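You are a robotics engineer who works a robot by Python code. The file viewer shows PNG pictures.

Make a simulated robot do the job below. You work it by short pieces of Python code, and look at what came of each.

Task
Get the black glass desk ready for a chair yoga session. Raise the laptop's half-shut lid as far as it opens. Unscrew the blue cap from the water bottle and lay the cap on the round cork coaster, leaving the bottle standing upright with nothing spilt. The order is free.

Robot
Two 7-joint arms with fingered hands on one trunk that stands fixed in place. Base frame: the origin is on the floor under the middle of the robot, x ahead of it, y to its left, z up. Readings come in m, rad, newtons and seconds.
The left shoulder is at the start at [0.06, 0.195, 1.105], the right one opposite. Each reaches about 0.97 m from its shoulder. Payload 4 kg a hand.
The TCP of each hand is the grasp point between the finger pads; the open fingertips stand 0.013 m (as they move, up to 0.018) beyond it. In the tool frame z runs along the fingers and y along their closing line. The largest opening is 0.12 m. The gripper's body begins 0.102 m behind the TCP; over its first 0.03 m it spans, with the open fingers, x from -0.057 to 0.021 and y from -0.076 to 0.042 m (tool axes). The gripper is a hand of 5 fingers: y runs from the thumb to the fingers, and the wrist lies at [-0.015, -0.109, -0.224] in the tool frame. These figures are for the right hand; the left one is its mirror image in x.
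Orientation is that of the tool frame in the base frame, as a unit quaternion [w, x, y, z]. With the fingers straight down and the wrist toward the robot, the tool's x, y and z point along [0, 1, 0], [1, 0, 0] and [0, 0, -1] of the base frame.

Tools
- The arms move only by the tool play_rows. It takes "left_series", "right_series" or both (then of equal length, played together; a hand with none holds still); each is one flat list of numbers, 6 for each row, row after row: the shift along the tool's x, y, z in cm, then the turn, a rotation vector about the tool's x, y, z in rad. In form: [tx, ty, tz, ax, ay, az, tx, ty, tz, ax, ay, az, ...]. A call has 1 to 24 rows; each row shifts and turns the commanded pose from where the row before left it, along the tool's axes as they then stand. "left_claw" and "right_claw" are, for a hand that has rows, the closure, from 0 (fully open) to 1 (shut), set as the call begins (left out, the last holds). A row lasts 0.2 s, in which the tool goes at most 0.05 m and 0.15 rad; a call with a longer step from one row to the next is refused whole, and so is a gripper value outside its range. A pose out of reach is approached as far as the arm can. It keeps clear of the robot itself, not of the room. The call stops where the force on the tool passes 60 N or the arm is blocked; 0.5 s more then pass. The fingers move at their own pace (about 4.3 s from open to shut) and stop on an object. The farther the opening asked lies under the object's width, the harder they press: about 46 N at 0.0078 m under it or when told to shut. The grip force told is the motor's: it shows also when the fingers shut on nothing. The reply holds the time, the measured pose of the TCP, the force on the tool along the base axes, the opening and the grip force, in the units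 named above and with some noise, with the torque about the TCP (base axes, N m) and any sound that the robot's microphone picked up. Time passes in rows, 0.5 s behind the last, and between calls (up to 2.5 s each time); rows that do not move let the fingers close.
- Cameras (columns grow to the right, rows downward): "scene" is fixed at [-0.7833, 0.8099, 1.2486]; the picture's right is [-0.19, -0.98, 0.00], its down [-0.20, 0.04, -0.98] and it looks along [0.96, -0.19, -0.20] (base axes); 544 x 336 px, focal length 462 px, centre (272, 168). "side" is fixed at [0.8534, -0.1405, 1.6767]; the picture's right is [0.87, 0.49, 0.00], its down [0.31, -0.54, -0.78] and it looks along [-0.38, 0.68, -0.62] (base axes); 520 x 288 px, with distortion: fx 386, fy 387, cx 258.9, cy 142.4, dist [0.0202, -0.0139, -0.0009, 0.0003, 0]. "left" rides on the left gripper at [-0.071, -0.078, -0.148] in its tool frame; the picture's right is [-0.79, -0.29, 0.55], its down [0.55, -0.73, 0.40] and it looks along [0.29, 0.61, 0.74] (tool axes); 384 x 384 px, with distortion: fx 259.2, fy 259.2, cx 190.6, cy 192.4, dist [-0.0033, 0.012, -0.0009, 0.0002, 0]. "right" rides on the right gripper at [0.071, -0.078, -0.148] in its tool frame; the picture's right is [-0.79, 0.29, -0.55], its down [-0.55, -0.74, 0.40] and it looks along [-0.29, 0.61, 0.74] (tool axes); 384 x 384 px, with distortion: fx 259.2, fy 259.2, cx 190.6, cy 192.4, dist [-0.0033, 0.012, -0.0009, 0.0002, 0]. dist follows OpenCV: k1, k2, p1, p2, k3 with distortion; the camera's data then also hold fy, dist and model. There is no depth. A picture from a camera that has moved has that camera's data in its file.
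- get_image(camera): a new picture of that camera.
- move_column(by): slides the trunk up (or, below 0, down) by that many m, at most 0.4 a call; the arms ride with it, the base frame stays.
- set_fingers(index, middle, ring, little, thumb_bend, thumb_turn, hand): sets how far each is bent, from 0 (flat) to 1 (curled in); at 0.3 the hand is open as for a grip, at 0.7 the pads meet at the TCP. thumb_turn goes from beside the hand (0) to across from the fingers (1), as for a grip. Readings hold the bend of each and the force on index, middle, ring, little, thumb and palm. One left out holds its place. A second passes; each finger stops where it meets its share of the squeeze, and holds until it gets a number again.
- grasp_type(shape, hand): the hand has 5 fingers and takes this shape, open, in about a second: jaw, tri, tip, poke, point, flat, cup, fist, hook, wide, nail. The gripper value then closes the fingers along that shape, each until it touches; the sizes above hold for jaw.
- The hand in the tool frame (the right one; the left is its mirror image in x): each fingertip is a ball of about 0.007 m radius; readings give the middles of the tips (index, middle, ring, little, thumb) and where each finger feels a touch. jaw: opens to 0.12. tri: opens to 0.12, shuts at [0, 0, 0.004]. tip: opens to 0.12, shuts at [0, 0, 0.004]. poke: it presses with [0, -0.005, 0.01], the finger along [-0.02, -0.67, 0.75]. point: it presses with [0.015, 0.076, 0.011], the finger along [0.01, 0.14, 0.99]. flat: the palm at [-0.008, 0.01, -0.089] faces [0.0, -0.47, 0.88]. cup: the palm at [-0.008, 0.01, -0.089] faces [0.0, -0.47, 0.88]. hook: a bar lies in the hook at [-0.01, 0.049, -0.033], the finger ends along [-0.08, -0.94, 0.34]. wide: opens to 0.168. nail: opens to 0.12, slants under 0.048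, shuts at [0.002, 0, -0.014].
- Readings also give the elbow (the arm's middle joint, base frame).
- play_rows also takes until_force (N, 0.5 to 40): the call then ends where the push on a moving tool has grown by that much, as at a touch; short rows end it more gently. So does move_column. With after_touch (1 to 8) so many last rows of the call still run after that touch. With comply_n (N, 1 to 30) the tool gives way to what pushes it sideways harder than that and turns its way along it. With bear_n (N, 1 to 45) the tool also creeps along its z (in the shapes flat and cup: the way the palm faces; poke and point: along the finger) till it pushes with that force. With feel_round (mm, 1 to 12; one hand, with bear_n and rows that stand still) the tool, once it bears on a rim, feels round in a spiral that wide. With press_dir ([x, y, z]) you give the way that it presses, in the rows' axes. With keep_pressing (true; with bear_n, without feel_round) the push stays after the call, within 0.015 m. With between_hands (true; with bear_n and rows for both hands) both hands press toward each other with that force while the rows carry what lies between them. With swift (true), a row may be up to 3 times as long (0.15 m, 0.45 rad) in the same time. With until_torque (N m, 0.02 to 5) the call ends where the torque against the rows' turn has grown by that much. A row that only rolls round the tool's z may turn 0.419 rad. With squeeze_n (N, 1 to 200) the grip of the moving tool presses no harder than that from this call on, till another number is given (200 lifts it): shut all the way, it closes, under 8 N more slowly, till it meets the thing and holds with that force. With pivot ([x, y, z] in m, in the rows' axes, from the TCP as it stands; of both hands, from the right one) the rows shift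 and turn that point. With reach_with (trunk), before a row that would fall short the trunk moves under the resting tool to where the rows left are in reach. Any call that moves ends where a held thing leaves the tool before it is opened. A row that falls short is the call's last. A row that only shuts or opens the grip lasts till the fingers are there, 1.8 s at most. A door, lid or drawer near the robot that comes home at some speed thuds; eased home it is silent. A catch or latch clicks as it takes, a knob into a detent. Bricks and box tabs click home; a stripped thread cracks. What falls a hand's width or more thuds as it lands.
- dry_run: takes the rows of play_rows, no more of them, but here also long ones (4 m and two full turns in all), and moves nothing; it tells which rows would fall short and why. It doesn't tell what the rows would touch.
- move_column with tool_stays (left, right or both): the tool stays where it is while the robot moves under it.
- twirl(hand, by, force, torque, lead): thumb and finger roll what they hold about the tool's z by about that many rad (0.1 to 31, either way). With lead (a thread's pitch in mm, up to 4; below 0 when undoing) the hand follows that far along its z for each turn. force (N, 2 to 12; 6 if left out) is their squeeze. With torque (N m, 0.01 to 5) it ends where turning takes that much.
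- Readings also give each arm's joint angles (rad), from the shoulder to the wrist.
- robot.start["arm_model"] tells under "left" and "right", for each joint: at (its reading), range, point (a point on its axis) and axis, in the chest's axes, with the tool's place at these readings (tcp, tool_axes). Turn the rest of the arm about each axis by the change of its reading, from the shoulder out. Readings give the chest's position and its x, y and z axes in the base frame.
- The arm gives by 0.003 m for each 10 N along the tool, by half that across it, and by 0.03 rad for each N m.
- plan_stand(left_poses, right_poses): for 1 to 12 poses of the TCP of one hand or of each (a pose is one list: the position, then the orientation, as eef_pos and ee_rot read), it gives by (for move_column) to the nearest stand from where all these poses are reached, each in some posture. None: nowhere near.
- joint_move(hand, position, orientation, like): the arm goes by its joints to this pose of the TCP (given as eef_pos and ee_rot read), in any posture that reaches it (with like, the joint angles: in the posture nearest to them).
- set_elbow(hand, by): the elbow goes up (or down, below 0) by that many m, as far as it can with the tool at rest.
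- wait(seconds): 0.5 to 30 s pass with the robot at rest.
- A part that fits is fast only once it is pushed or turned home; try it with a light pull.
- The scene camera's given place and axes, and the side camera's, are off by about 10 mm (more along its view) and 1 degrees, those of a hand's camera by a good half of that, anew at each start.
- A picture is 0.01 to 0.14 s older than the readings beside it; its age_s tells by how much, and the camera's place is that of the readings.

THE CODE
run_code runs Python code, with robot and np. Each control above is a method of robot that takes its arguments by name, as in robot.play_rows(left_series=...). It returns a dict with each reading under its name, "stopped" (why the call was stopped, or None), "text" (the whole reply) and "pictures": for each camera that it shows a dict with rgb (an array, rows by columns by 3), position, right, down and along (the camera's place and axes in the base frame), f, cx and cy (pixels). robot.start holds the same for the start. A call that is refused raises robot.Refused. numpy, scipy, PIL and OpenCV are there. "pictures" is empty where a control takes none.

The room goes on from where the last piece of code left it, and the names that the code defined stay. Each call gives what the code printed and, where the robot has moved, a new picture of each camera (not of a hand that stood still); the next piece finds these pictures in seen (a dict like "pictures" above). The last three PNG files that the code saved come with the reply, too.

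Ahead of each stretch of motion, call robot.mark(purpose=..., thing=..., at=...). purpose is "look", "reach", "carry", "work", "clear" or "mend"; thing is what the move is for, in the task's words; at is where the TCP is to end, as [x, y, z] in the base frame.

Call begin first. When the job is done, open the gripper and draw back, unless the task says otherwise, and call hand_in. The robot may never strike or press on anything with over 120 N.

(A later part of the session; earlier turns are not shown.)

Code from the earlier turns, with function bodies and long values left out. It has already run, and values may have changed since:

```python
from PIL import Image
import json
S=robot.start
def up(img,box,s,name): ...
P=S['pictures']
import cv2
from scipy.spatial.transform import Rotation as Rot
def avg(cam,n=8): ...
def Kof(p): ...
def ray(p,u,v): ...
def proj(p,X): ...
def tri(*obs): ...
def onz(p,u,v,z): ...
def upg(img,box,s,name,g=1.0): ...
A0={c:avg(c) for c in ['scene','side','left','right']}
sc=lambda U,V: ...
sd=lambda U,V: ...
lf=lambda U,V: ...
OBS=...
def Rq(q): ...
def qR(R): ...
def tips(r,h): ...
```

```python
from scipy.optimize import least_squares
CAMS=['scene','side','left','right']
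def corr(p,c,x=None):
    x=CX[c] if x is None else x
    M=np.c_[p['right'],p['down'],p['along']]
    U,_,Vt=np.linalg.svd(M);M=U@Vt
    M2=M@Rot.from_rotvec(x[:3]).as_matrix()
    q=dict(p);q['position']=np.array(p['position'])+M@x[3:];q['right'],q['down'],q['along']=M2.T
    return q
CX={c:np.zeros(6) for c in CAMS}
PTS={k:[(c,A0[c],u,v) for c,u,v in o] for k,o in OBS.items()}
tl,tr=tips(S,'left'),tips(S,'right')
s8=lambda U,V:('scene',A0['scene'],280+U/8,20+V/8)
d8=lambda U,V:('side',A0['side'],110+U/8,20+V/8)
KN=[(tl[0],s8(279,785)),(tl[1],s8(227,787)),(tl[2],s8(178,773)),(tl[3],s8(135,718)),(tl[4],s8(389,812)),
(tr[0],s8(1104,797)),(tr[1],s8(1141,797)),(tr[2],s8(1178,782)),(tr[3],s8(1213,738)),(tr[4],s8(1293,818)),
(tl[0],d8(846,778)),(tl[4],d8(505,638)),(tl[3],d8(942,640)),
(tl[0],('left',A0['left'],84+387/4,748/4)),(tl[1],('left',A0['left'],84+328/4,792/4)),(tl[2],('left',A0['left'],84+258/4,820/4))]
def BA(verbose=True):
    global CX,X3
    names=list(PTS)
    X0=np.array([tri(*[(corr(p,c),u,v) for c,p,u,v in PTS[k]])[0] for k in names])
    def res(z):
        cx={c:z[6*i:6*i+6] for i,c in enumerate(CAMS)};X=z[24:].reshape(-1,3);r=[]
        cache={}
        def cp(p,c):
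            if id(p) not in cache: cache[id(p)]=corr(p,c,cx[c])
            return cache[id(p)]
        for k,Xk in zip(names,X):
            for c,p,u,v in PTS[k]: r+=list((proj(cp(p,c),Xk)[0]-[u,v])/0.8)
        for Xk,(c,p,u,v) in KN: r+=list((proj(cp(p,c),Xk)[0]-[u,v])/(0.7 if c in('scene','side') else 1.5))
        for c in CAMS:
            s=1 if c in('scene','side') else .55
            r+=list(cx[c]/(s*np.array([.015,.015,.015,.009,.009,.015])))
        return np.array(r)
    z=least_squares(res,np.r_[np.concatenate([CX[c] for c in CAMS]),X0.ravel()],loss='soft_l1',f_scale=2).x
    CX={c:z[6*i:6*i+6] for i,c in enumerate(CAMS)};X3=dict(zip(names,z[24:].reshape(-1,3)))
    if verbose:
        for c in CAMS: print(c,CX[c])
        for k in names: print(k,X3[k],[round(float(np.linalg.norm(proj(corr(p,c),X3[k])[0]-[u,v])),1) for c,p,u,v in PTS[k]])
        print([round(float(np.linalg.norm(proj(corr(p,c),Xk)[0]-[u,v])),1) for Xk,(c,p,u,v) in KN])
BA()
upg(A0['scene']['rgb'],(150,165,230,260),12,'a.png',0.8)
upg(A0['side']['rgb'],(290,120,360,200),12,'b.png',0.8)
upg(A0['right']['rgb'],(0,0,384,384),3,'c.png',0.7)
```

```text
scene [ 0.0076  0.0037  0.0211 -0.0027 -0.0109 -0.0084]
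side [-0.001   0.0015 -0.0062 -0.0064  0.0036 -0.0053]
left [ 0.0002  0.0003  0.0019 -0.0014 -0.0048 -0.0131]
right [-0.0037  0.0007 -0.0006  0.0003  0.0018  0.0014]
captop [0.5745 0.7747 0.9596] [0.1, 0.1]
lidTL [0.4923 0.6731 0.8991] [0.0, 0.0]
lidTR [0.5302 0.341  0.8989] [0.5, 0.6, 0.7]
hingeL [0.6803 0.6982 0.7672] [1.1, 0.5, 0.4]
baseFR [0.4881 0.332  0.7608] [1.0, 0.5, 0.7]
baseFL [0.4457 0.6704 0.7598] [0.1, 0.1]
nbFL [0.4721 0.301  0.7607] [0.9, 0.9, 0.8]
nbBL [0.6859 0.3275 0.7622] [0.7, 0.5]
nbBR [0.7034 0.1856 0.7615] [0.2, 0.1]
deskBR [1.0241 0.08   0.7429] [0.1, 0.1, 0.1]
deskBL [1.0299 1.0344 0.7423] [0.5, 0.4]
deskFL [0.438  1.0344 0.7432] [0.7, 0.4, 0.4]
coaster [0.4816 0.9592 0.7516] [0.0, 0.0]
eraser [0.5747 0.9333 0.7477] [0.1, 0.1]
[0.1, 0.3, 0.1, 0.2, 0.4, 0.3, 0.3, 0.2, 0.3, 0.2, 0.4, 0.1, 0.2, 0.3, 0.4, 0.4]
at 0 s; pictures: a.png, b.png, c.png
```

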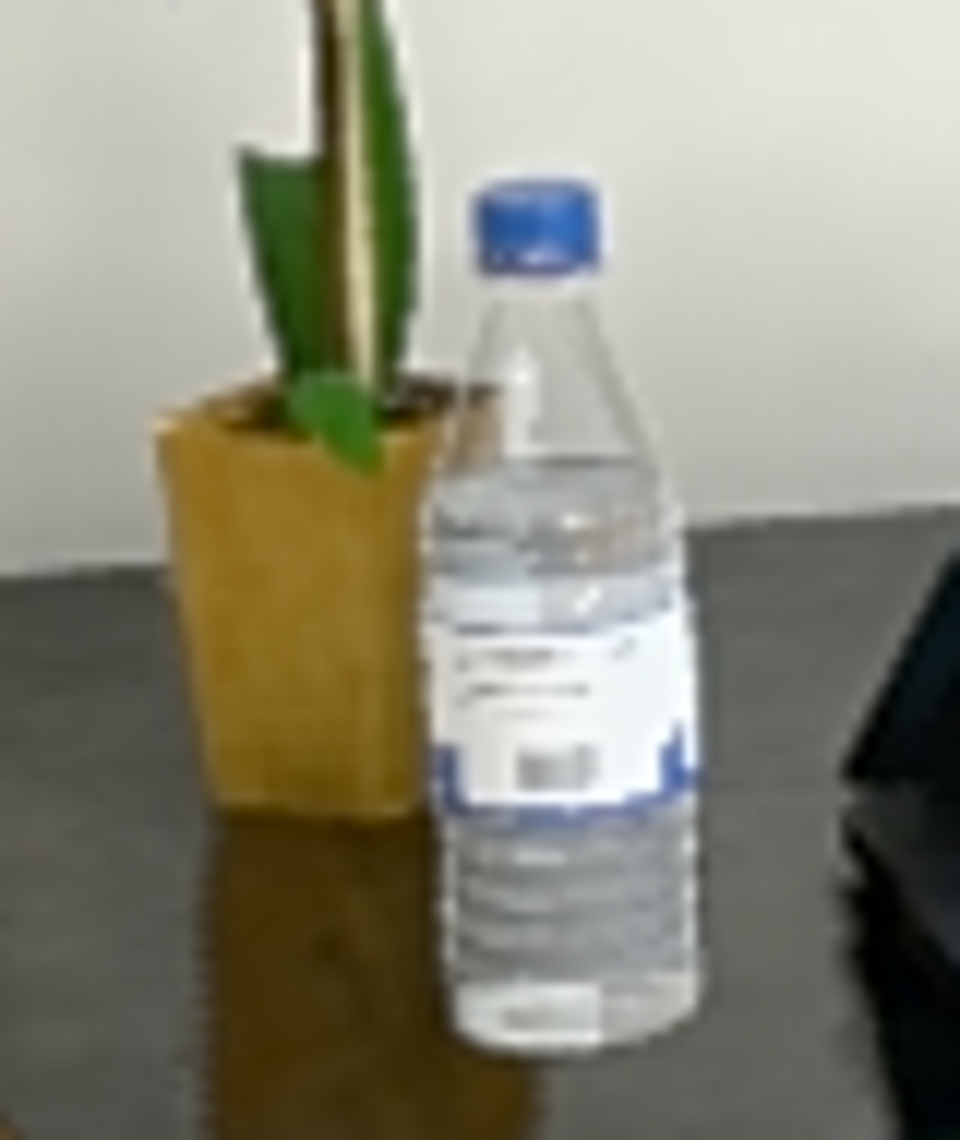

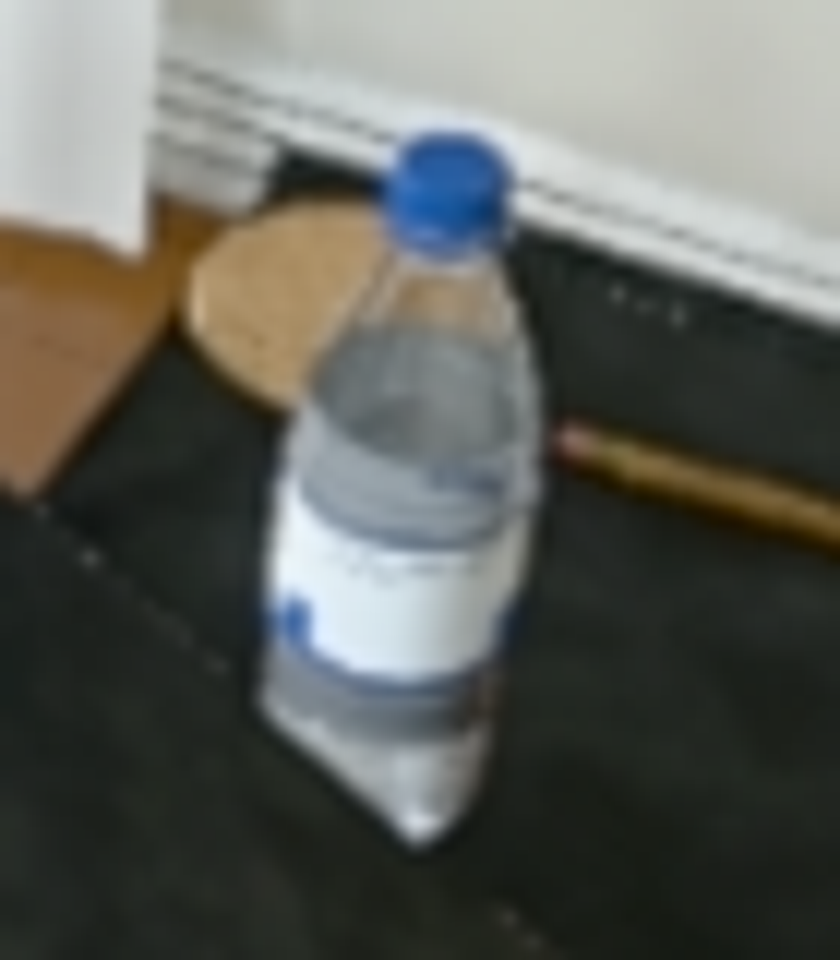

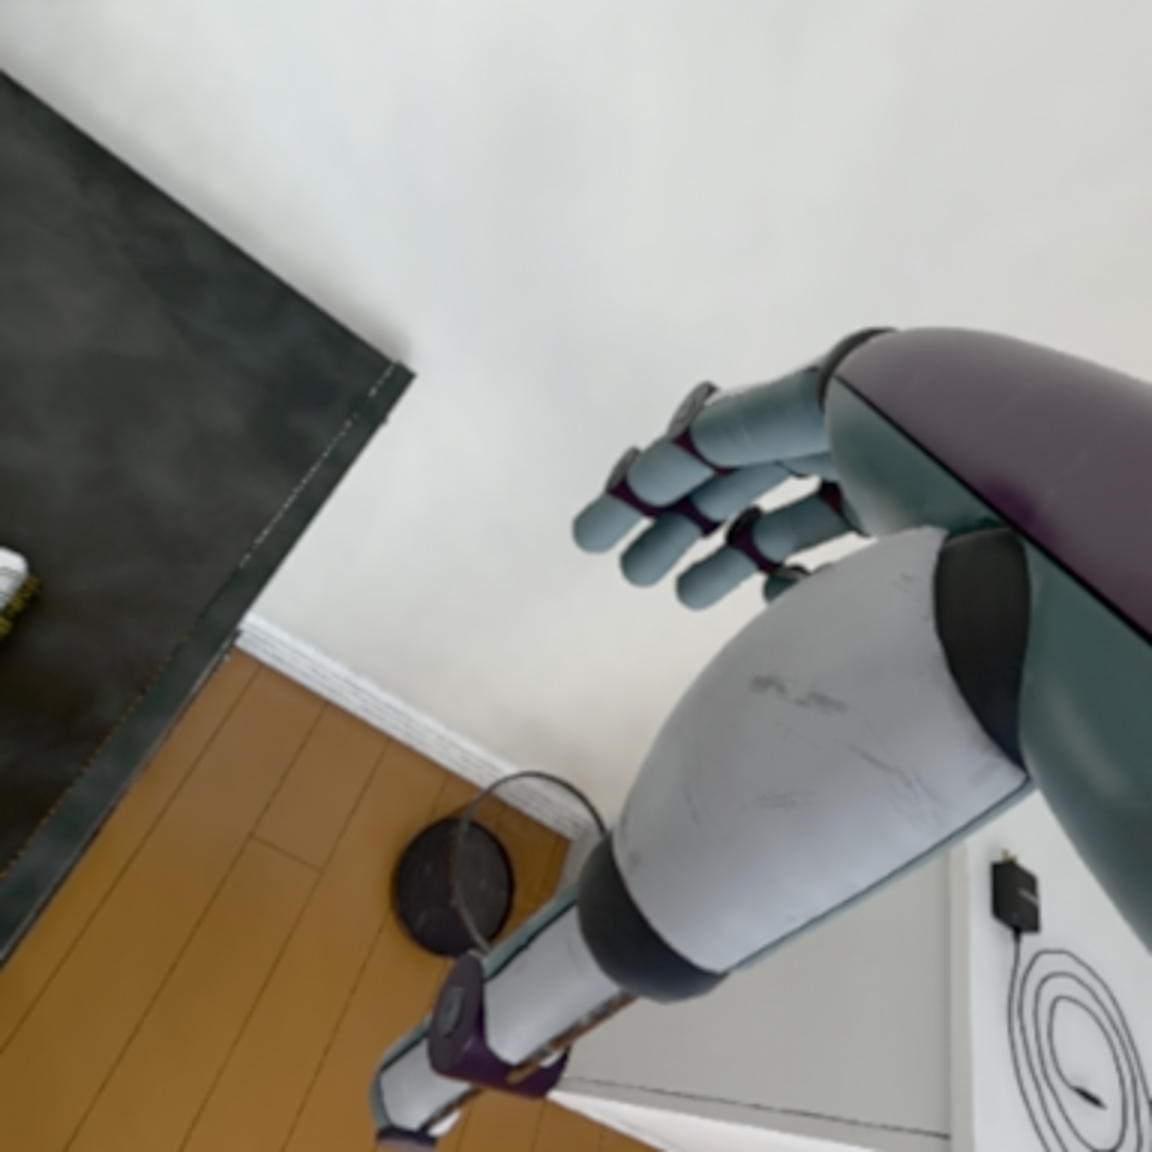

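```python
C={c:corr(A0[c],c) for c in CAMS}
RL=Rq(S['left_ee_rot']);pL=np.array(S['left_eef_pos'])
for n,a,b in [('thIP',(387,722),(512,590)),('thMCP',(380,590),(528,510)),('thBase',(390,430),(550,365)),('iDIP',(283,722),(842,733)),('iPIP',(290,637),(818,635)),('iMCP',(310,510),(720,465)),('cam',(670,220),(175,208)),('ring',(335,270),(480,125))]:
    X,e=tri((C['scene'],*s8(*a)[2:]),(C['side'],*d8(*b)[2:]));print(n,RL.T@(X-pL),e)
def grid(img,box,s,name,g=0.6,pts=None):
    a=255*(np.clip(np.array(img,float),0,255)/255)**g
    im=Image.fromarray(a.astype(np.uint8)).crop(box);im=np.array(im.resize((im.width*s,im.height*s),Image.BICUBIC))
    if pts is not None:
        for u,v in pts:
            if abs(u)<5000 and abs(v)<5000: cv2.circle(im,(int(round((u-box[0])*s)),int(round((v-box[1])*s))),2,(255,0,0),-1)
    Image.fromarray(im).save(name)
grid(A0['scene']['rgb'],(0,0,544,336),3,'a.png')
grid(A0['side']['rgb'],(0,0,520,288),3,'b.png',0.5)
```

```text
thIP [-0.0044 -0.0552 -0.0224] [0.0012, 0.0012]
thMCP [-0.0094 -0.0377 -0.0596] [0.003, 0.003]
thBase [-0.0148 -0.0206 -0.1098] [0.0013, 0.0013]
iDIP [-0.0091  0.0691 -0.0147] [0.0006, 0.0006]
iPIP [-0.0082  0.0613 -0.0439] [0.0008, 0.0008]
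iMCP [-0.004   0.0275 -0.0861] [0.0018, 0.0018]
cam [-0.0774 -0.0865 -0.1663] [0.0007, 0.0007]
ring [ 0.0177 -0.0653 -0.1567] [0.003, 0.003]
at 0 s; pictures: a.png, b.png
```

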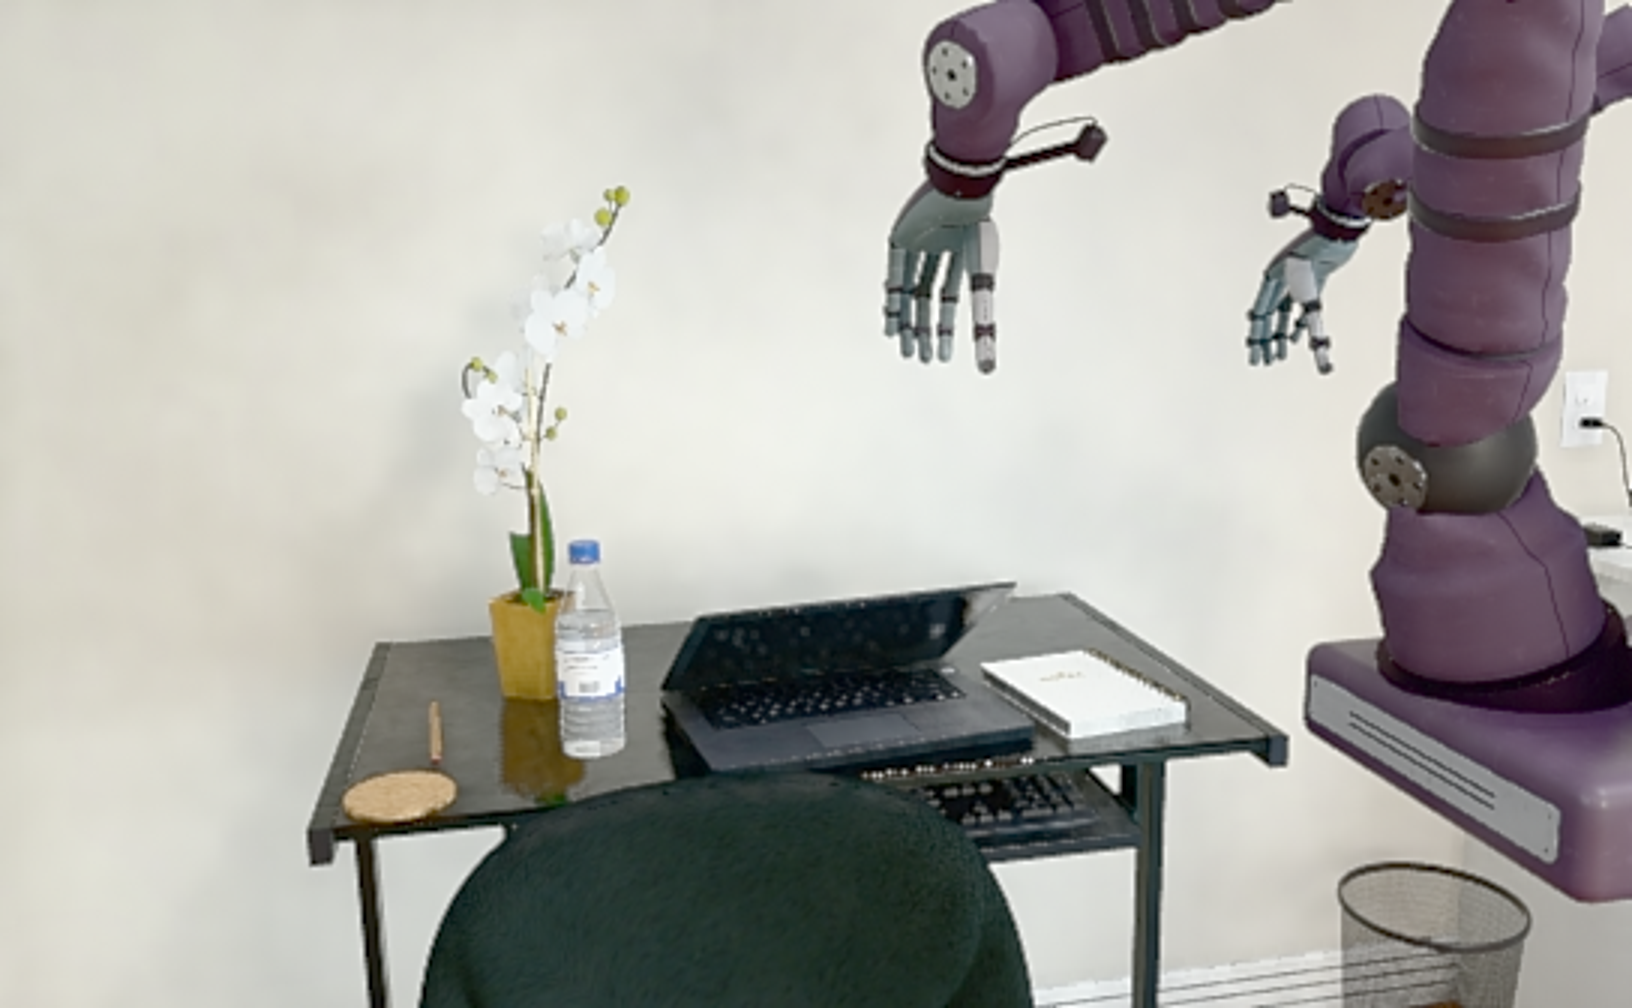

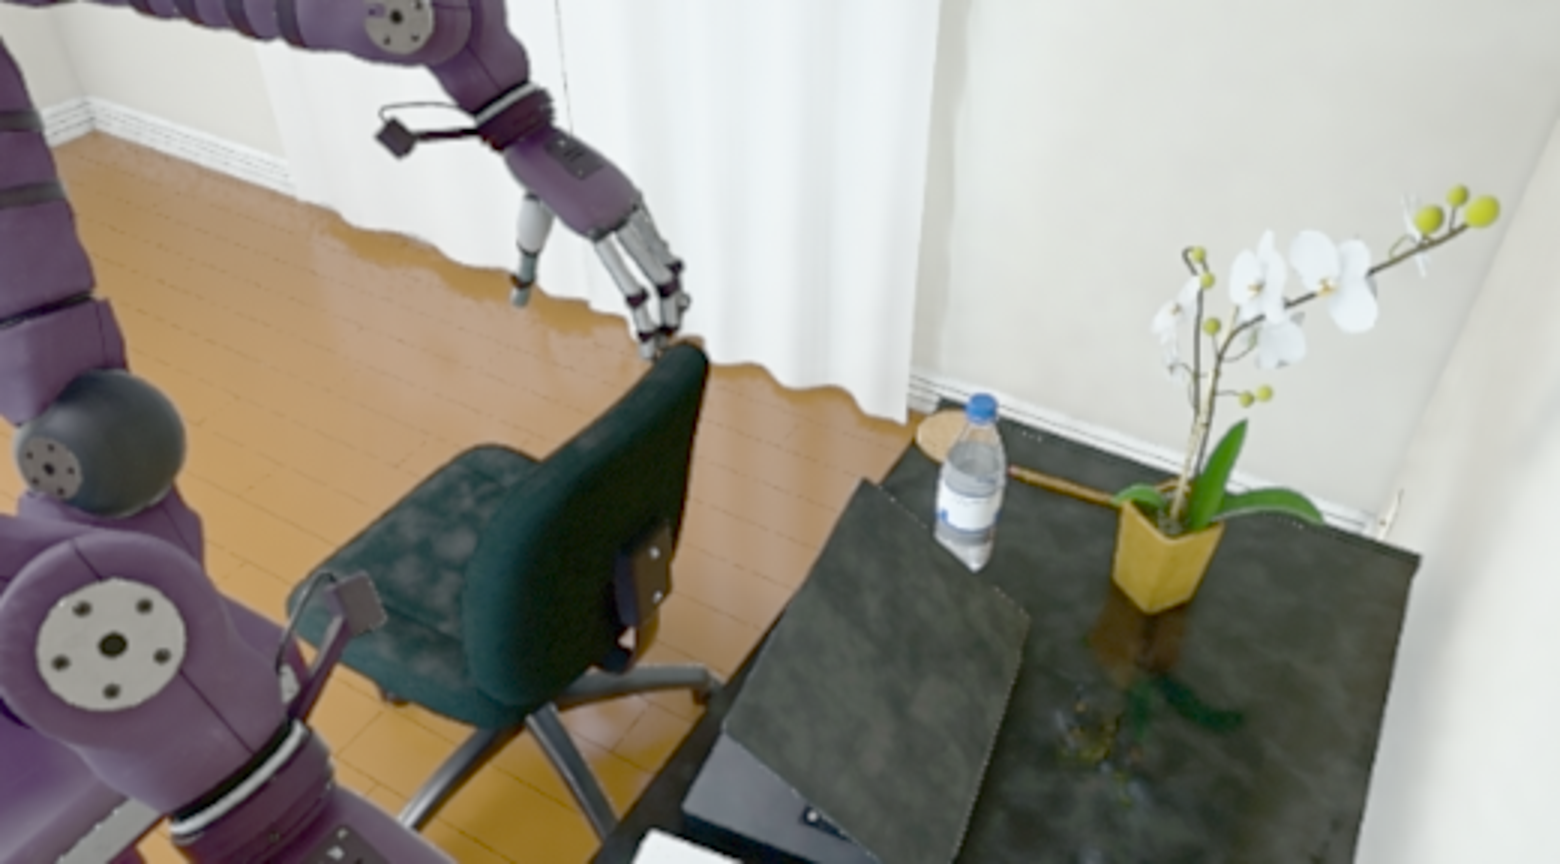

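```python
polyS=np.array([(400,1500),(420,1005),(428,950),(450,900),(480,860),(530,825),(600,795),(700,776),(800,770),(870,780),(930,805),(980,850),(1015,920),(1032,1005),(1050,1500)])/3
polyD=np.array([(695,340),(708,360),(700,450),(675,550),(640,620),(570,690),(520,712),(480,690),(463,640),(465,570),(490,510),(540,462),(600,415),(650,370),(670,345)])/3
g=np.mgrid[-0.2:0.45:0.01,0.3:1.2:0.01,0.7:1.1:0.01].reshape(3,-1).T
def inside(poly,uv):
    m=np.zeros((600,600),np.uint8);cv2.fillPoly(m,[poly.round().astype(np.int32)],1)
    ij=np.clip(uv.round().astype(int),0,599);return m[ij[:,1],ij[:,0]]>0
ok=inside(polyS,proj(C['scene'],g))&inside(polyD,proj(C['side'],g))
H=g[ok]
for z in np.arange(0.76,1.0,0.02):
    h=H[abs(H[:,2]-z)<0.004]
    if len(h): print(round(z,2),h.min(0),h.max(0),[ (round(y,2),round(h[abs(h[:,1]-y)<.004][:,0].max(),2)) for y in np.arange(0.45,0.95,0.1) if (abs(h[:,1]-y)<.004).any()])
CHAIR=H
for n,a,b in [('bud',(621,196),(1484,211)),('bud2',(560,414),(1265,394)),('bud3',(476,363),(1198,254)),('leaftip',(542,610),(1113,500)),('potc',(489,600),(1150,487)),('flower',(490,470),(1170,360))]:
    print(n,tri((C['scene'],a[0]/3,a[1]/3),(C['side'],b[0]/3,b[1]/3)))
print('pot',onz(C['side'],1150/3,614/3,.742),onz(C['side'],1113/3,577/3,.742),onz(C['side'],1192/3,598/3,.742))
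# arm model
AM=S['arm_model']
def fk(h,q,chest=np.array([0.0017,0.0007,1.1035])):
    m=AM[h];R=np.eye(3);t=np.zeros(3);pts=[]
    for i in range(7):
        p=np.array(m['point'][i]);a=np.array(m['axis'][i]);a=a/np.linalg.norm(a)
        pts.append(R@p+t+chest)
        Ri=Rot.from_rotvec(a*(q[i]-m['at'][i])).as_matrix()
        t=t+R@(p-Ri@p);R=R@Ri
    return R@np.array(m['tcp'])+t+chest,R@np.array(m['tool_axes']).T,np.array(pts)
# bottle profile overlay
B=np.array([0.5745,0.7747])
th=np.linspace(0,2*np.pi,40)
def circ(c,r,z): return np.c_[c[0]+r*np.cos(th),c[1]+r*np.sin(th),0*th+z]
pp=np.vstack([circ(B,.0155,.959),circ(B,.0155,.942),circ(B,.033,.87),circ(B,.033,.75),circ(B,.033,.80),circ(X3['coaster'],.05,.75)])
grid(A0['scene']['rgb'],(105,165,230,285),8,'a.png',0.8,proj(C['scene'],pp))
grid(A0['side']['rgb'],(290,120,360,200),12,'b.png',0.8,proj(C['side'],pp))
```

```text
0.76 [0.08 0.48 0.76] [0.32 0.91 0.76] [(np.float64(0.55), np.float64(0.31)), (np.float64(0.65), np.float64(0.27)), (np.float64(0.75), np.float64(0.23)), (np.float64(0.85), np.float64(0.18))]
0.78 [0.09 0.5  0.78] [0.32 0.9  0.78] [(np.float64(0.55), np.float64(0.32)), (np.float64(0.65), np.float64(0.28)), (np.float64(0.75), np.float64(0.24)), (np.float64(0.85), np.float64(0.18))]
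0.8 [0.11 0.51 0.8 ] [0.31 0.9  0.8 ] [(np.float64(0.55), np.float64(0.28)), (np.float64(0.65), np.float64(0.28)), (np.float64(0.75), np.float64(0.24)), (np.float64(0.85), np.float64(0.18))]
0.82 [0.13 0.53 0.82] [0.28 0.88 0.82] [(np.float64(0.55), np.float64(0.21)), (np.float64(0.65), np.float64(0.28)), (np.float64(0.75), np.float64(0.24)), (np.float64(0.85), np.float64(0.19))]
0.84 [0.14 0.55 0.84] [0.24 0.85 0.84] [(np.float64(0.55), np.float64(0.15)), (np.float64(0.65), np.float64(0.23)), (np.float64(0.75), np.float64(0.23)), (np.float64(0.85), np.float64(0.15))]
0.86 [0.16 0.6  0.86] [0.19 0.8  0.86] [(np.float64(0.65), np.float64(0.18)), (np.float64(0.75), np.float64(0.18))]
bud (array([0.9206, 0.6993, 1.3038]), [0.0011, 0.0011])
bud2 (array([0.8254, 0.7868, 1.0572]), [0.0011, 0.0011])
bud3 (array([0.7288, 0.8733, 1.1278]), [0.0011, 0.0011])
leaftip (array([0.7166, 0.8199, 0.855 ]), [0.0012, 0.0012])
potc (array([0.7455, 0.8717, 0.8562]), [0.0097, 0.0097])
flower (array([0.7301, 0.8662, 1.0117]), [0.0011, 0.0011])
pot [0.7863 0.792  0.742 ] [0.7356 0.8261 0.742 ] [0.8197 0.838  0.742 ]
at 0 s; pictures: a.png, b.png
```

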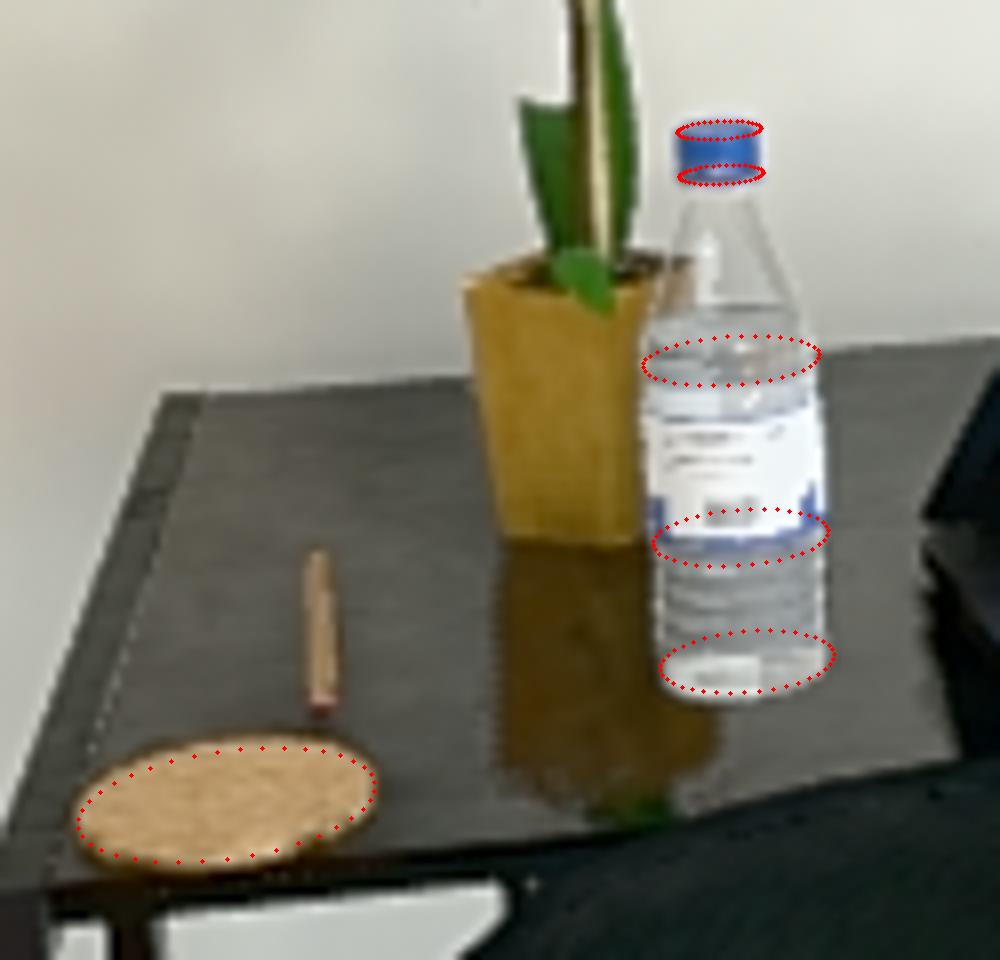

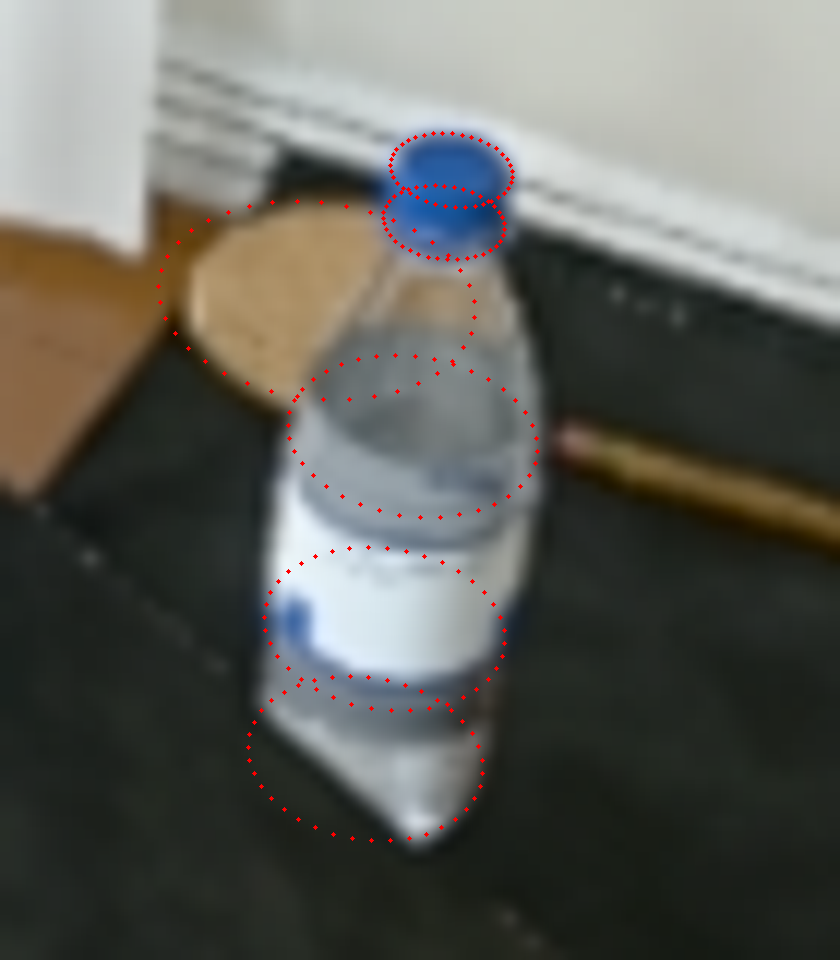

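```python
from scipy.interpolate import CubicSpline,PchipInterpolator
from scipy.spatial.transform import RotationSpline,Slerp
rad=np.radians
Z=np.array([0,0,1.])
R0=np.array([[0,1,0],[1,0,0],[0,0,-1.]]).T
def Rz(d): return Rot.from_euler('z',d,degrees=True).as_matrix()
def Ry(d): return Rot.from_euler('y',d,degrees=True).as_matrix()
def Rx(d): return Rot.from_euler('x',d,degrees=True).as_matrix()
LAST=S
def cur(h): return np.array(LAST[h+'_eef_pos']),Rq(LAST[h+'_ee_rot'])
def rows_of(poses):
    out=[]
    for (p0,Ra),(p1,Rb) in zip(poses[:-1],poses[1:]):
        out+=list(100*Ra.T@(p1-p0))+list(Rot.from_matrix(Ra.T@Rb).as_rotvec())
    return [float(v) for v in out]
def smooth(way,vmax=0.04,wmax=0.12,n=None,ease=0.25):
    Ps=np.array([w[0] for w in way]);Rs=Rot.from_matrix([w[1] for w in way])
    d=[max(np.linalg.norm(Ps[i+1]-Ps[i])/vmax,(Rs[i].inv()*Rs[i+1]).magnitude()/wmax,1e-3) for i in range(len(way)-1)]
    t=np.r_[0,np.cumsum(d)]
    if len(way)>2: fp=PchipInterpolator(t,Ps)
    else: fp=lambda s:Ps[0]+np.outer(s/t[-1],Ps[1]-Ps[0])
    Q=Rs.as_quat()
    for i in range(1,len(Q)):
        if Q[i]@Q[i-1]<0: Q[i]*=-1
    fq=(lambda s:Rot.from_quat(PchipInterpolator(t,Q)(s))) if len(way)>2 else Slerp(t,Rs)
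    s=np.linspace(0,t[-1],400);pp=fp(s);rr=fq(s)
    c=np.r_[0,np.cumsum(np.maximum(np.linalg.norm(np.diff(pp,axis=0),axis=1)/vmax,(rr[:-1].inv()*rr[1:]).magnitude()/wmax)+1e-9)]
    if n is None: n=max(2,int(np.ceil(c[-1]/(1-ease))))
    u=(np.arange(n)+.5)/n
    v=np.minimum(1,np.minimum(u,1-u)/ease) if ease>0 else np.ones(n)
    e=np.r_[0,np.cumsum(v)];e=e/e[-1]*c[-1]
    ss=np.clip(np.interp(e,c,s),0,t[-1])
    return list(zip(fp(ss),fq(ss).as_matrix()))
def brief(r,hs=('left','right')):
    print('t',r['clock'],'stopped',r['stopped'])
    for h in hs:
        print(' ',h,{k[len(h)+1:]:v for k,v in r.items() if k.startswith(h+'_') and k[len(h)+1:] not in('shape',)})
    print('  ',{k:v for k,v in r.items() if not k.startswith(('left_','right_')) and k not in('text','pictures','clock','stopped','chest axes','trunk travel left (down, up)')}, '|',r['text'].splitlines()[0],'|',r['text'].splitlines()[-1])
def play(L=None,R=None,**kw):
    global LAST
    a=rows_of(L) if L else None;b=rows_of(R) if R else None
    if a and b:
        m=max(len(a),len(b));a+=[0.]*(m-len(a));b+=[0.]*(m-len(b))
    if a: kw['left_series']=a
    if b: kw['right_series']=b
    LAST=robot.play_rows(**kw);return LAST
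def dry(L=None,R=None):
    kw={}
    a=rows_of(L) if L else None;b=rows_of(R) if R else None
    if a and b:
        m=max(len(a),len(b));a+=[0.]*(m-len(a));b+=[0.]*(m-len(b))
    if a: kw['left_series']=a
    if b: kw['right_series']=b
    return robot.dry_run(**kw)['text']
def mark(pu,th_,at): robot.mark(purpose=pu,thing=th_,at=[round(float(v),3) for v in at])
bv=np.array([0.9923,0.124,0]);lv=np.array([-0.124,0.9923,0])
HINGE=np.array([0.701,0.531,0.765])
def lidpose(al,rho=0.21,off=0.012,phi=None,yaw=25,tip=np.array([0,-0.04,0.003])):
    a=rad(al);d=-np.cos(a)*bv+np.sin(a)*Z;n=-np.sin(a)*bv-np.cos(a)*Z
    phi=68-0.25*(al-35) if phi is None else phi
    R=Rz(yaw)@Ry(-phi)@R0
    return HINGE+rho*d+off*n-R@tip,R
pre=lidpose(35,0.275,0.03);ins=lidpose(35,0.21,0.03)
print(pre,ins)
arc=[lidpose(a) for a in range(35,156,10)]
print(dry([cur('left'),pre,ins]+arc))
def side_R(psi):
    z=np.array([np.cos(rad(psi)),np.sin(rad(psi)),0]);x=-Z;return np.c_[x,np.cross(z,x),z]
def pl(p,R): return [float(v) for v in p]+qR(R)
print(robot.plan_stand(left_poses=[pl([0.59,0.78,0.85],side_R(20))])['text'])
for t in (30,35,40,45,50):
    for yw in (0,10,20):
        print(t,yw,robot.plan_stand(left_poses=[pl([0.49,0.957,0.76],Rz(yw)@Rx(t)@R0)])['text'])
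W=np.array([0.015,-0.109,-0.224])
pa=smooth([cur('left'),pre]);print(len(pa),[round(float(np.linalg.norm(CHAIR-(p+R@W),axis=1).min()),3) for p,R in pa])
```

```text
(array([0.4715, 0.5061, 0.9364]), array([[-0.4226,  0.3395,  0.8403],
       [ 0.9063,  0.1583,  0.3918],
       [ 0.    ,  0.9272, -0.3746]])) (array([0.5243, 0.5127, 0.8991]), array([[-0.4226,  0.3395,  0.8403],
       [ 0.9063,  0.1583,  0.3918],
       [ 0.    ,  0.9272, -0.3746]]))
left hand would fall short: row 15 (row 15: joint 7 at its end (1 is at the shoulder); short by 0.007 m and 0.0 rad; another posture of the arm reaches the last pose; with reach_with the robot looks for a place from which the rows are in reach)
left fingertips at the last pose, as now bent (base frame): [[0.964, 0.585, 0.931], [0.957, 0.6, 0.931], [0.947, 0.615, 0.936], [0.932, 0.624, 0.951], [0.864, 0.545, 0.851]]
by: -0.1
30 0 by: None
30 10 by: None
30 20 by: None
35 0 by: None
35 10 by: None
35 20 by: None
40 0 by: None
40 10 by: None
40 20 by: None
45 0 by: None
45 10 by: None
45 20 by: None
50 0 by: -0.2
50 10 by: -0.2
50 20 by: None
15 [0.537, 0.533, 0.519, 0.495, 0.46, 0.424, 0.387, 0.347, 0.309, 0.27, 0.234, 0.198, 0.175, 0.163, 0.159]
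at 0 s; pictures: scene, side
```

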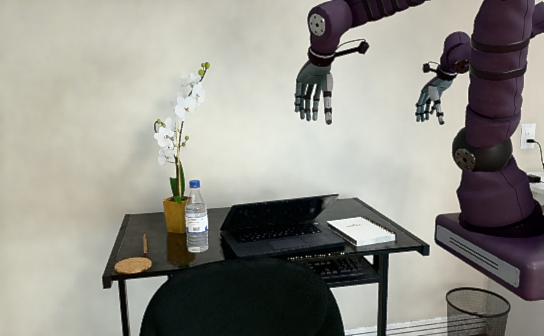

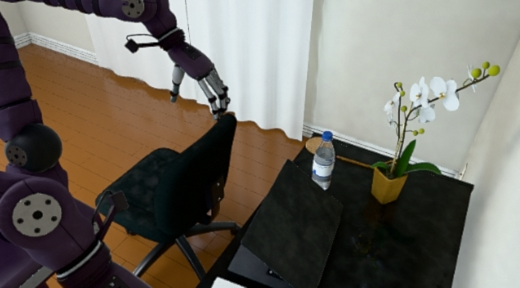

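```python
def ik(h,p,R,q0,dz=0.,w=0.01):
    lo,hi=np.array(AM[h]['range']).T;ch=np.array([0.0017,0.0007,1.1035+dz]);q0=np.clip(q0,lo+.021,hi-.021)
    def f(q):
        P_,R_,_=fk(h,q,ch);return np.r_[(P_-p),0.25*Rot.from_matrix(R.T@R_).as_rotvec(),w*0.1*(q-q0)]
    s=least_squares(f,q0,bounds=(lo+.02,hi-.02),max_nfev=60)
    return s.x,np.linalg.norm(s.fun[:6]),fk(h,s.x,ch)[2]
qL=np.array(S['left_joint angles']);qRr=np.array(S['right_joint angles'])
for q4 in (0.035,0.1,0.2,0.3,0.4,0.5,0.6,0.8):
    q=qL.copy();q[3]=q4;_,_,pt=fk('left',q);print(q4,np.linalg.norm(pt[5]-pt[1]))
for dz in (0,-0.1,-0.2):
    print('dz',dz);q=qL.copy()
    for i,(p,R) in enumerate(smooth([(cur('left')[0]+dz*Z,cur('left')[1]),pre],n=8)+[ins]+arc[::2]):
        q,e,pt=ik('left',p,R,q,dz);print(i,q.round(2),round(e,4),pt[3].round(2))
for t in (45,50,55,60):
    print(t,[(yw,robot.plan_stand(left_poses=[pl([0.49,0.957,0.76],Rz(yw)@Rx(t)@R0)])['text']) for yw in (-10,0,5,10)])
for t in (-35,-40,-45,-50):
    print(t,[(yw,robot.plan_stand(left_poses=[pl([0.49,0.957,0.76],Rz(yw)@Rx(t)@R0)])['text']) for yw in (105,115,125)])
```

```text
0.035 0.7102988068774367
0.1 0.7121064705335631
0.2 0.7134306496735355
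0.3 0.7129863135140727
0.4 0.7107746001908734
0.5 0.7068011758799178
0.6 0.7010762244450851
0.8 0.6844349462490605
dz 0
0 [ 0.31 -0.51 -0.15  2.1  -0.07  0.83 -0.55] 0.0 [-0.07  0.27  1.42]
1 [ 0.3  -0.52 -0.16  2.14 -0.05  0.75 -0.57] 0.0 [-0.08  0.27  1.42]
2 [ 0.27 -0.54 -0.23  2.26 -0.01  0.49 -0.63] 0.0 [-0.09  0.27  1.42]
3 [ 0.1  -0.56 -0.43  2.41  0.03  0.13 -0.73] 0.0 [-0.1  0.3  1.4]
4 [-0.24 -0.6  -0.78  2.55 -0.03 -0.27 -0.81] 0.0 [-0.1   0.36  1.37]
5 [-0.7  -1.04 -1.19  2.55  0.2  -0.51 -1.5 ] 0.0 [-0.14  0.46  1.21]
6 [-0.85 -1.45 -1.42  2.55 -0.14 -0.61 -1.65] 0.0042 [-0.14  0.48  1.05]
7 [-0.95 -1.45 -1.71  2.54 -0.71 -0.84 -1.31] 0.0 [-0.11  0.5   1.04]
8 [-1.   -1.45 -1.8   2.51 -0.85 -0.93 -1.24] 0.0 [-0.1   0.5   1.03]
9 [-1.2  -1.45 -1.9   2.34 -0.9  -1.01 -1.19] 0.0 [-0.03  0.53  1.02]
10 [-1.23 -1.42 -1.86  2.34 -0.84 -1.01 -1.2 ] 0.0 [-0.02  0.53  1.03]
11 [-1.37 -1.24 -1.71  2.26 -0.46 -1.   -1.27] 0.0 [0.03 0.55 1.09]
12 [-1.55 -1.12 -1.67  2.06 -0.17 -0.92 -1.33] 0.0 [0.09 0.55 1.14]
13 [-1.77 -1.08 -1.72  1.76  0.03 -0.8  -1.42] 0.0 [0.16 0.53 1.15]
14 [-2.01 -1.11 -1.83  1.4   0.19 -0.64 -1.54] 0.0 [0.23 0.5  1.15]
15 [-2.23 -1.25 -1.86  0.95  0.39 -0.45 -1.84] 0.0 [0.3  0.46 1.11]
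16 [-2.23 -1.45 -1.64  0.81  0.42 -0.36 -2.15] 0.0423 [0.31 0.45 1.06]
dz -0.1
0 [ 0.31 -0.51 -0.15  2.1  -0.07  0.83 -0.55] 0.0 [-0.07  0.27  1.32]
1 [ 0.3  -0.52 -0.16  2.13 -0.05  0.76 -0.56] 0.0 [-0.08  0.27  1.32]
2 [ 0.28 -0.56 -0.2   2.23 -0.01  0.54 -0.61] 0.0 [-0.09  0.27  1.32]
3 [ 0.18 -0.58 -0.32  2.36  0.04  0.22 -0.68] 0.0 [-0.1   0.29  1.3 ]
4 [-0.05 -0.61 -0.54  2.49  0.01 -0.14 -0.73] 0.0 [-0.11  0.33  1.28]
5 [-0.47 -0.76 -0.91  2.55  0.13 -0.45 -1.08] 0.0 [-0.13  0.41  1.21]
6 [-0.83 -1.32 -1.15  2.55  0.2  -0.63 -1.71] 0.0 [-0.14  0.48  1.01]
7 [-0.92 -1.45 -1.31  2.55 -0.17 -0.71 -1.59] 0.009 [-0.12  0.49  0.95]
8 [-0.95 -1.45 -1.39  2.55 -0.35 -0.77 -1.48] 0.0106 [-0.11  0.5   0.95]
9 [-1.13 -1.45 -1.56  2.44 -0.52 -0.88 -1.43] 0.0 [-0.05  0.52  0.93]
10 [-1.16 -1.41 -1.53  2.43 -0.46 -0.89 -1.44] 0.0 [-0.04  0.53  0.94]
11 [-1.31 -1.19 -1.41  2.27 -0.12 -0.91 -1.48] 0.0 [0.01 0.55 1.02]
12 [-1.51 -1.05 -1.42  2.02  0.13 -0.84 -1.54] 0.0 [0.08 0.54 1.07]
13 [-1.75 -0.99 -1.54  1.7   0.32 -0.74 -1.66] 0.0 [0.15 0.53 1.09]
14 [-2.   -1.02 -1.68  1.33  0.49 -0.61 -1.85] 0.0 [0.22 0.5  1.08]
15 [-2.23 -1.18 -1.71  0.91  0.7  -0.49 -2.22] 0.0 [0.29 0.46 1.05]
16 [-2.23 -1.44 -1.38  0.82  0.59 -0.46 -2.53] 0.0394 [0.3  0.45 0.97]
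dz -0.2
0 [ 0.31 -0.51 -0.15  2.1  -0.07  0.83 -0.55] 0.0 [-0.07  0.27  1.22]
1 [ 0.3  -0.53 -0.15  2.12 -0.06  0.77 -0.56] 0.0 [-0.08  0.27  1.22]
2 [ 0.29 -0.56 -0.18  2.2  -0.02  0.58 -0.58] 0.0 [-0.09  0.27  1.22]
3 [ 0.23 -0.6  -0.24  2.3   0.03  0.31 -0.63] 0.0 [-0.11  0.27  1.21]
4 [ 0.1  -0.63 -0.35  2.41  0.05 -0.   -0.68] 0.0 [-0.12  0.3   1.19]
5 [-0.1  -0.63 -0.53  2.51 -0.01 -0.35 -0.69] 0.0 [-0.12  0.33  1.18]
6 [-0.53 -0.78 -0.86  2.55  0.07 -0.65 -1.  ] 0.0 [-0.12  0.42  1.11]
7 [-0.86 -1.14 -1.04  2.55  0.07 -0.79 -1.42] 0.0 [-0.12  0.49  0.97]
8 [-0.93 -1.27 -1.07  2.55  0.03 -0.82 -1.53] 0.0 [-0.11  0.5   0.92]
9 [-1.13 -1.34 -1.25  2.44 -0.12 -0.86 -1.58] 0.0 [-0.05  0.53  0.88]
10 [-1.16 -1.3  -1.23  2.41 -0.08 -0.87 -1.58] 0.0 [-0.04  0.53  0.89]
11 [-1.29 -1.08 -1.17  2.19  0.21 -0.85 -1.62] 0.0 [0.01 0.54 0.97]
12 [-1.49 -0.92 -1.25  1.9   0.43 -0.77 -1.71] 0.0 [0.07 0.53 1.02]
13 [-1.76 -0.87 -1.43  1.56  0.62 -0.69 -1.89] 0.0 [0.15 0.51 1.03]
14 [-2.04 -0.95 -1.57  1.19  0.79 -0.61 -2.18] 0.0 [0.22 0.49 1.02]
15 [-2.23 -1.19 -1.41  0.88  0.8  -0.6  -2.56] 0.0109 [0.29 0.46 0.95]
16 [-2.23 -1.29 -1.4   0.84  0.76 -0.52 -2.59] 0.0503 [0.3  0.46 0.92]
45 [(-10, 'by: None'), (0, 'by: None'), (5, 'by: None'), (10, 'by: None')]
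50 [(-10, 'by: None'), (0, 'by: -0.2'), (5, 'by: -0.1'), (10, 'by: -0.2')]
55 [(-10, 'by: -0.2'), (0, 'by: -0.2'), (5, 'by: -0.2'), (10, 'by: -0.2')]
60 [(-10, 'by: -0.2'), (0, 'by: -0.2'), (5, 'by: -0.2'), (10, 'by: -0.2')]
-35 [(105, 'by: None'), (115, 'by: None'), (125, 'by: None')]
-40 [(105, 'by: None'), (115, 'by: -0.2'), (125, 'by: None')]
-45 [(105, 'by: -0.2'), (115, 'by: -0.2'), (125, 'by: -0.2')]
-50 [(105, 'by: -0.2'), (115, 'by: -0.2'), (125, 'by: -0.2')]
at 0 s; pictures: scene, side
```

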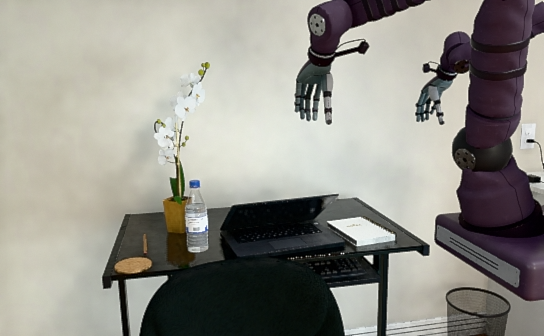

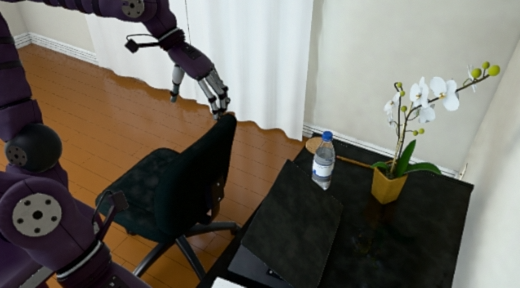

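```python
def lidpose(al,rho=0.21,off=0.012,phi=None,yaw=20,tip=np.array([0,-0.044,0.003])):
    a=rad(al);d=-np.cos(a)*bv+np.sin(a)*Z;n=-np.sin(a)*bv-np.cos(a)*Z
    phi=68-0.2*(al-35) if phi is None else phi
    R=Rz(yaw)@Ry(-phi)@R0
    return HINGE+rho*d+off*n-R@tip,R
pre=lidpose(35,0.285,0.03,phi=64);ins=lidpose(35,0.21,0.028)
def ik_up(h,p,R,dz=0.,seed=None):
    lo,hi=np.array(AM[h]['range']).T;ch=np.array([0.0017,0.0007,1.1035+dz])
    q0=np.array([0.3,0.6,0,2,0,-0.8,-0.5]) if seed is None else np.clip(seed,lo+.03,hi-.03)
    def f(q):
        P_,R_,_=fk(h,q,ch);return np.r_[(P_-p),0.25*Rot.from_matrix(R.T@R_).as_rotvec(),0.003*q[2]]
    s=least_squares(f,q0,bounds=(lo+.02,hi-.02))
    return s.x,np.linalg.norm(s.fun[:6]),fk(h,s.x,ch)[2]
qpre,e,pt=ik_up('left',*pre);print(pre[0],qpre,e,pt[3],pt[5])
for s in np.linspace(0,1,9):
    p,R,pt=fk('left',qL+s*(qpre-qL));print(round(s,2),p,p+R@[0,-.067,0],p+R@[0,.067,0],pt[5],np.linalg.norm(CHAIR-pt[5],axis=1).min().round(3))
q=qpre
for p,R in [ins]+[lidpose(a) for a in range(35,156,15)]:
    q,e,pt=ik('left',p,R,q);print(q.round(2),round(e,4),pt[3].round(2),np.linalg.norm(pt[5]-pt[1]).round(3),np.linalg.norm(CHAIR-pt[5],axis=1).min().round(3))
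```

```text
[0.4679 0.5056 0.9448] [ 0.864   0.5581  0.      2.4975 -0.5861 -1.7973 -0.2937] 2.0777250776574216e-09 [0.2025 0.446  1.3093] [0.229  0.4346 0.9452]
0.0 [0.3268 0.4617 1.1563] [0.2598 0.4617 1.1561] [0.3938 0.4617 1.1564] [0.2179 0.4764 1.3798] 0.537
0.12 [0.379  0.5033 1.1186] [0.3124 0.498  1.1128] [0.4455 0.5086 1.1244] [0.2526 0.4817 1.3322] 0.496
0.25 [0.4217 0.5365 1.0814] [0.3563 0.5291 1.0686] [0.487  0.544  1.0942] [0.2773 0.4866 1.2783] 0.449
0.38 [0.4558 0.5576 1.0455] [0.3925 0.5506 1.0249] [0.5192 0.5646 1.0661] [0.2916 0.4897 1.2201] 0.399
0.5 [0.4811 0.565  1.012 ] [0.421  0.5597 0.9831] [0.5413 0.5702 1.041 ] [0.2956 0.4893 1.1601] 0.346
0.62 [0.4964 0.5596 0.983 ] [0.4411 0.556  0.9454] [0.5518 0.5631 1.0206] [0.29   0.4844 1.1005] 0.292
0.75 [0.5002 0.5445 0.961 ] [0.4517 0.5413 0.9148] [0.5486 0.5477 1.0072] [0.2759 0.474  1.0436] 0.239
0.88 [0.491  0.5246 0.9481] [0.4517 0.5193 0.894 ] [0.5302 0.5299 1.0021] [0.255  0.4575 0.9912] 0.196
1.0 [0.4679 0.5056 0.9448] [0.4403 0.4955 0.8845] [0.4955 0.5156 1.005 ] [0.229  0.4346 0.9452] 0.162
[ 0.84  0.77  0.06  2.27 -0.56 -1.83 -0.33] 0.0 [0.24 0.46 1.25] 0.4 0.125
[ 0.83  0.73  0.07  2.27 -0.53 -1.79 -0.32] 0.0 [0.24 0.46 1.26] 0.399 0.138
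[ 0.77  0.6   0.12  2.25 -0.41 -1.59 -0.29] 0.0 [0.23 0.43 1.3 ] 0.401 0.192
[ 0.71  0.53  0.15  2.15 -0.31 -1.37 -0.27] 0.0 [0.22 0.42 1.33] 0.425 0.238
[ 0.65  0.54  0.18  1.99 -0.23 -1.16 -0.29] 0.0 [0.23 0.41 1.33] 0.465 0.281
[ 0.59  0.6   0.19  1.79 -0.17 -0.97 -0.32] 0.0 [0.26 0.4  1.32] 0.514 0.321
[ 0.54  0.72  0.18  1.55 -0.12 -0.8  -0.36] 0.0 [0.29 0.4  1.29] 0.567 0.355
[ 0.49  0.87  0.16  1.27 -0.08 -0.63 -0.39] 0.0 [0.32 0.39 1.25] 0.619 0.384
[ 0.45  1.06  0.14  0.95 -0.05 -0.45 -0.41] 0.0 [0.36 0.37 1.19] 0.667 0.405
[ 0.42  1.34  0.11  0.47 -0.03 -0.21 -0.41] 0.0 [0.38 0.34 1.1 ] 0.707 0.419
at 0 s; pictures: none, as the robot has not moved
```

```python
TIP=np.array([0,-0.038,0.003])
pre=lidpose(35,0.28,0.028,phi=64,tip=TIP)
qpre,e,pt=ik_up('left',*pre);print(pre[0],qpre,e)
mark('reach',"laptop's lid",pre[0])
LAST=robot.joint_move(hand='left',position=[float(v) for v in pre[0]],orientation=qR(pre[1]),like=[float(v) for v in qpre])
print(LAST['text'])
A1={c:avg(c,4) for c in ['scene','side','left']}
grid(A1['scene']['rgb'],(180,130,440,300),5,'a.png',0.6,proj(C['scene'],tips(LAST,'left')))
grid(A1['side']['rgb'],(160,100,400,288),5,'b.png',0.6,proj(C['side'],tips(LAST,'left')))
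edge=np.linspace(X3['lidTL'],X3['lidTR'],20);fe=np.linspace(X3['baseFL'],X3['baseFR'],20)
grid(A1['left']['rgb'],(0,0,384,384),3,'c.png',0.6,proj(corr(A1['left'],'left'),np.vstack([edge,fe,X3['captop']])))
```

```text
[0.4706 0.5053 0.9381] [ 0.8616  0.5821  0.      2.4833 -0.585  -1.8053 -0.2994] 9.131542321806639e-10
clock: 5.1
left_eef_pos: [0.4692, 0.5058, 0.9378]
left_ee_rot: [0.304, 0.488, 0.695, 0.432]
left_wrist_force: [0.0, -1.1, 1.0]
left_torque: [0.03, 0.01, 0.0]
left_grip_width: 0.12
left_finger_force: 0.1
left_shape: jaw
left_bend: [0.3, 0.3, 0.3, 0.3, 0.3, 0.97]
left_finger forces: [0.1, 0.0, 0.0, 0.0, 0.0, 0.0]
left_fingertips: [[-0.0065, 0.0667, 0.0053], [0.011, 0.0663, 0.0048], [0.0279, 0.068, 0.0001], [0.0425, 0.0694, -0.0181], [0.0, -0.0663, 0.0018]]
left_joint angles: [0.845, 0.581, -0.017, 2.487, -0.579, -1.81, -0.291]
left_elbow: [0.2113, 0.4467, 1.308]
right_eef_pos: [0.5919, 0.0025, 1.111]
right_ee_rot: [0.0, 0.707, 0.707, -0.002]
right_wrist_force: [-0.9, -0.3, 0.6]
right_torque: [-0.02, -0.03, 0.05]
right_grip_width: 0.1196
right_finger_force: 0.1
right_shape: jaw
right_bend: [0.3, 0.3, 0.3, 0.3, 0.3, 0.97]
right_finger forces: [0.1, 0.0, 0.0, 0.1, 0.1, 0.1]
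right_fingertips: [[0.0068, 0.0676, 0.0056], [-0.0109, 0.0673, 0.0047], [-0.0281, 0.0685, 0.0003], [-0.0434, 0.069, -0.0177], [0.0002, -0.0672, 0.0014]]
right_joint angles: [-0.572, 0.365, 0.037, 1.92, -1.04, 0.735, 1.25]
right_elbow: [0.1942, -0.2181, 1.433]
trunk travel left (down, up): [-0.527, 0.063]
chest position: [0.0016, 0.0011, 1.1055]
chest axes: [[1.0, 0.0, -0.0014], [0.0, 1.0, -0.0011], [0.0014, 0.0011, 1.0]]
at 5 s; pictures: scene, left, side, a.png, b.png, c.png
```

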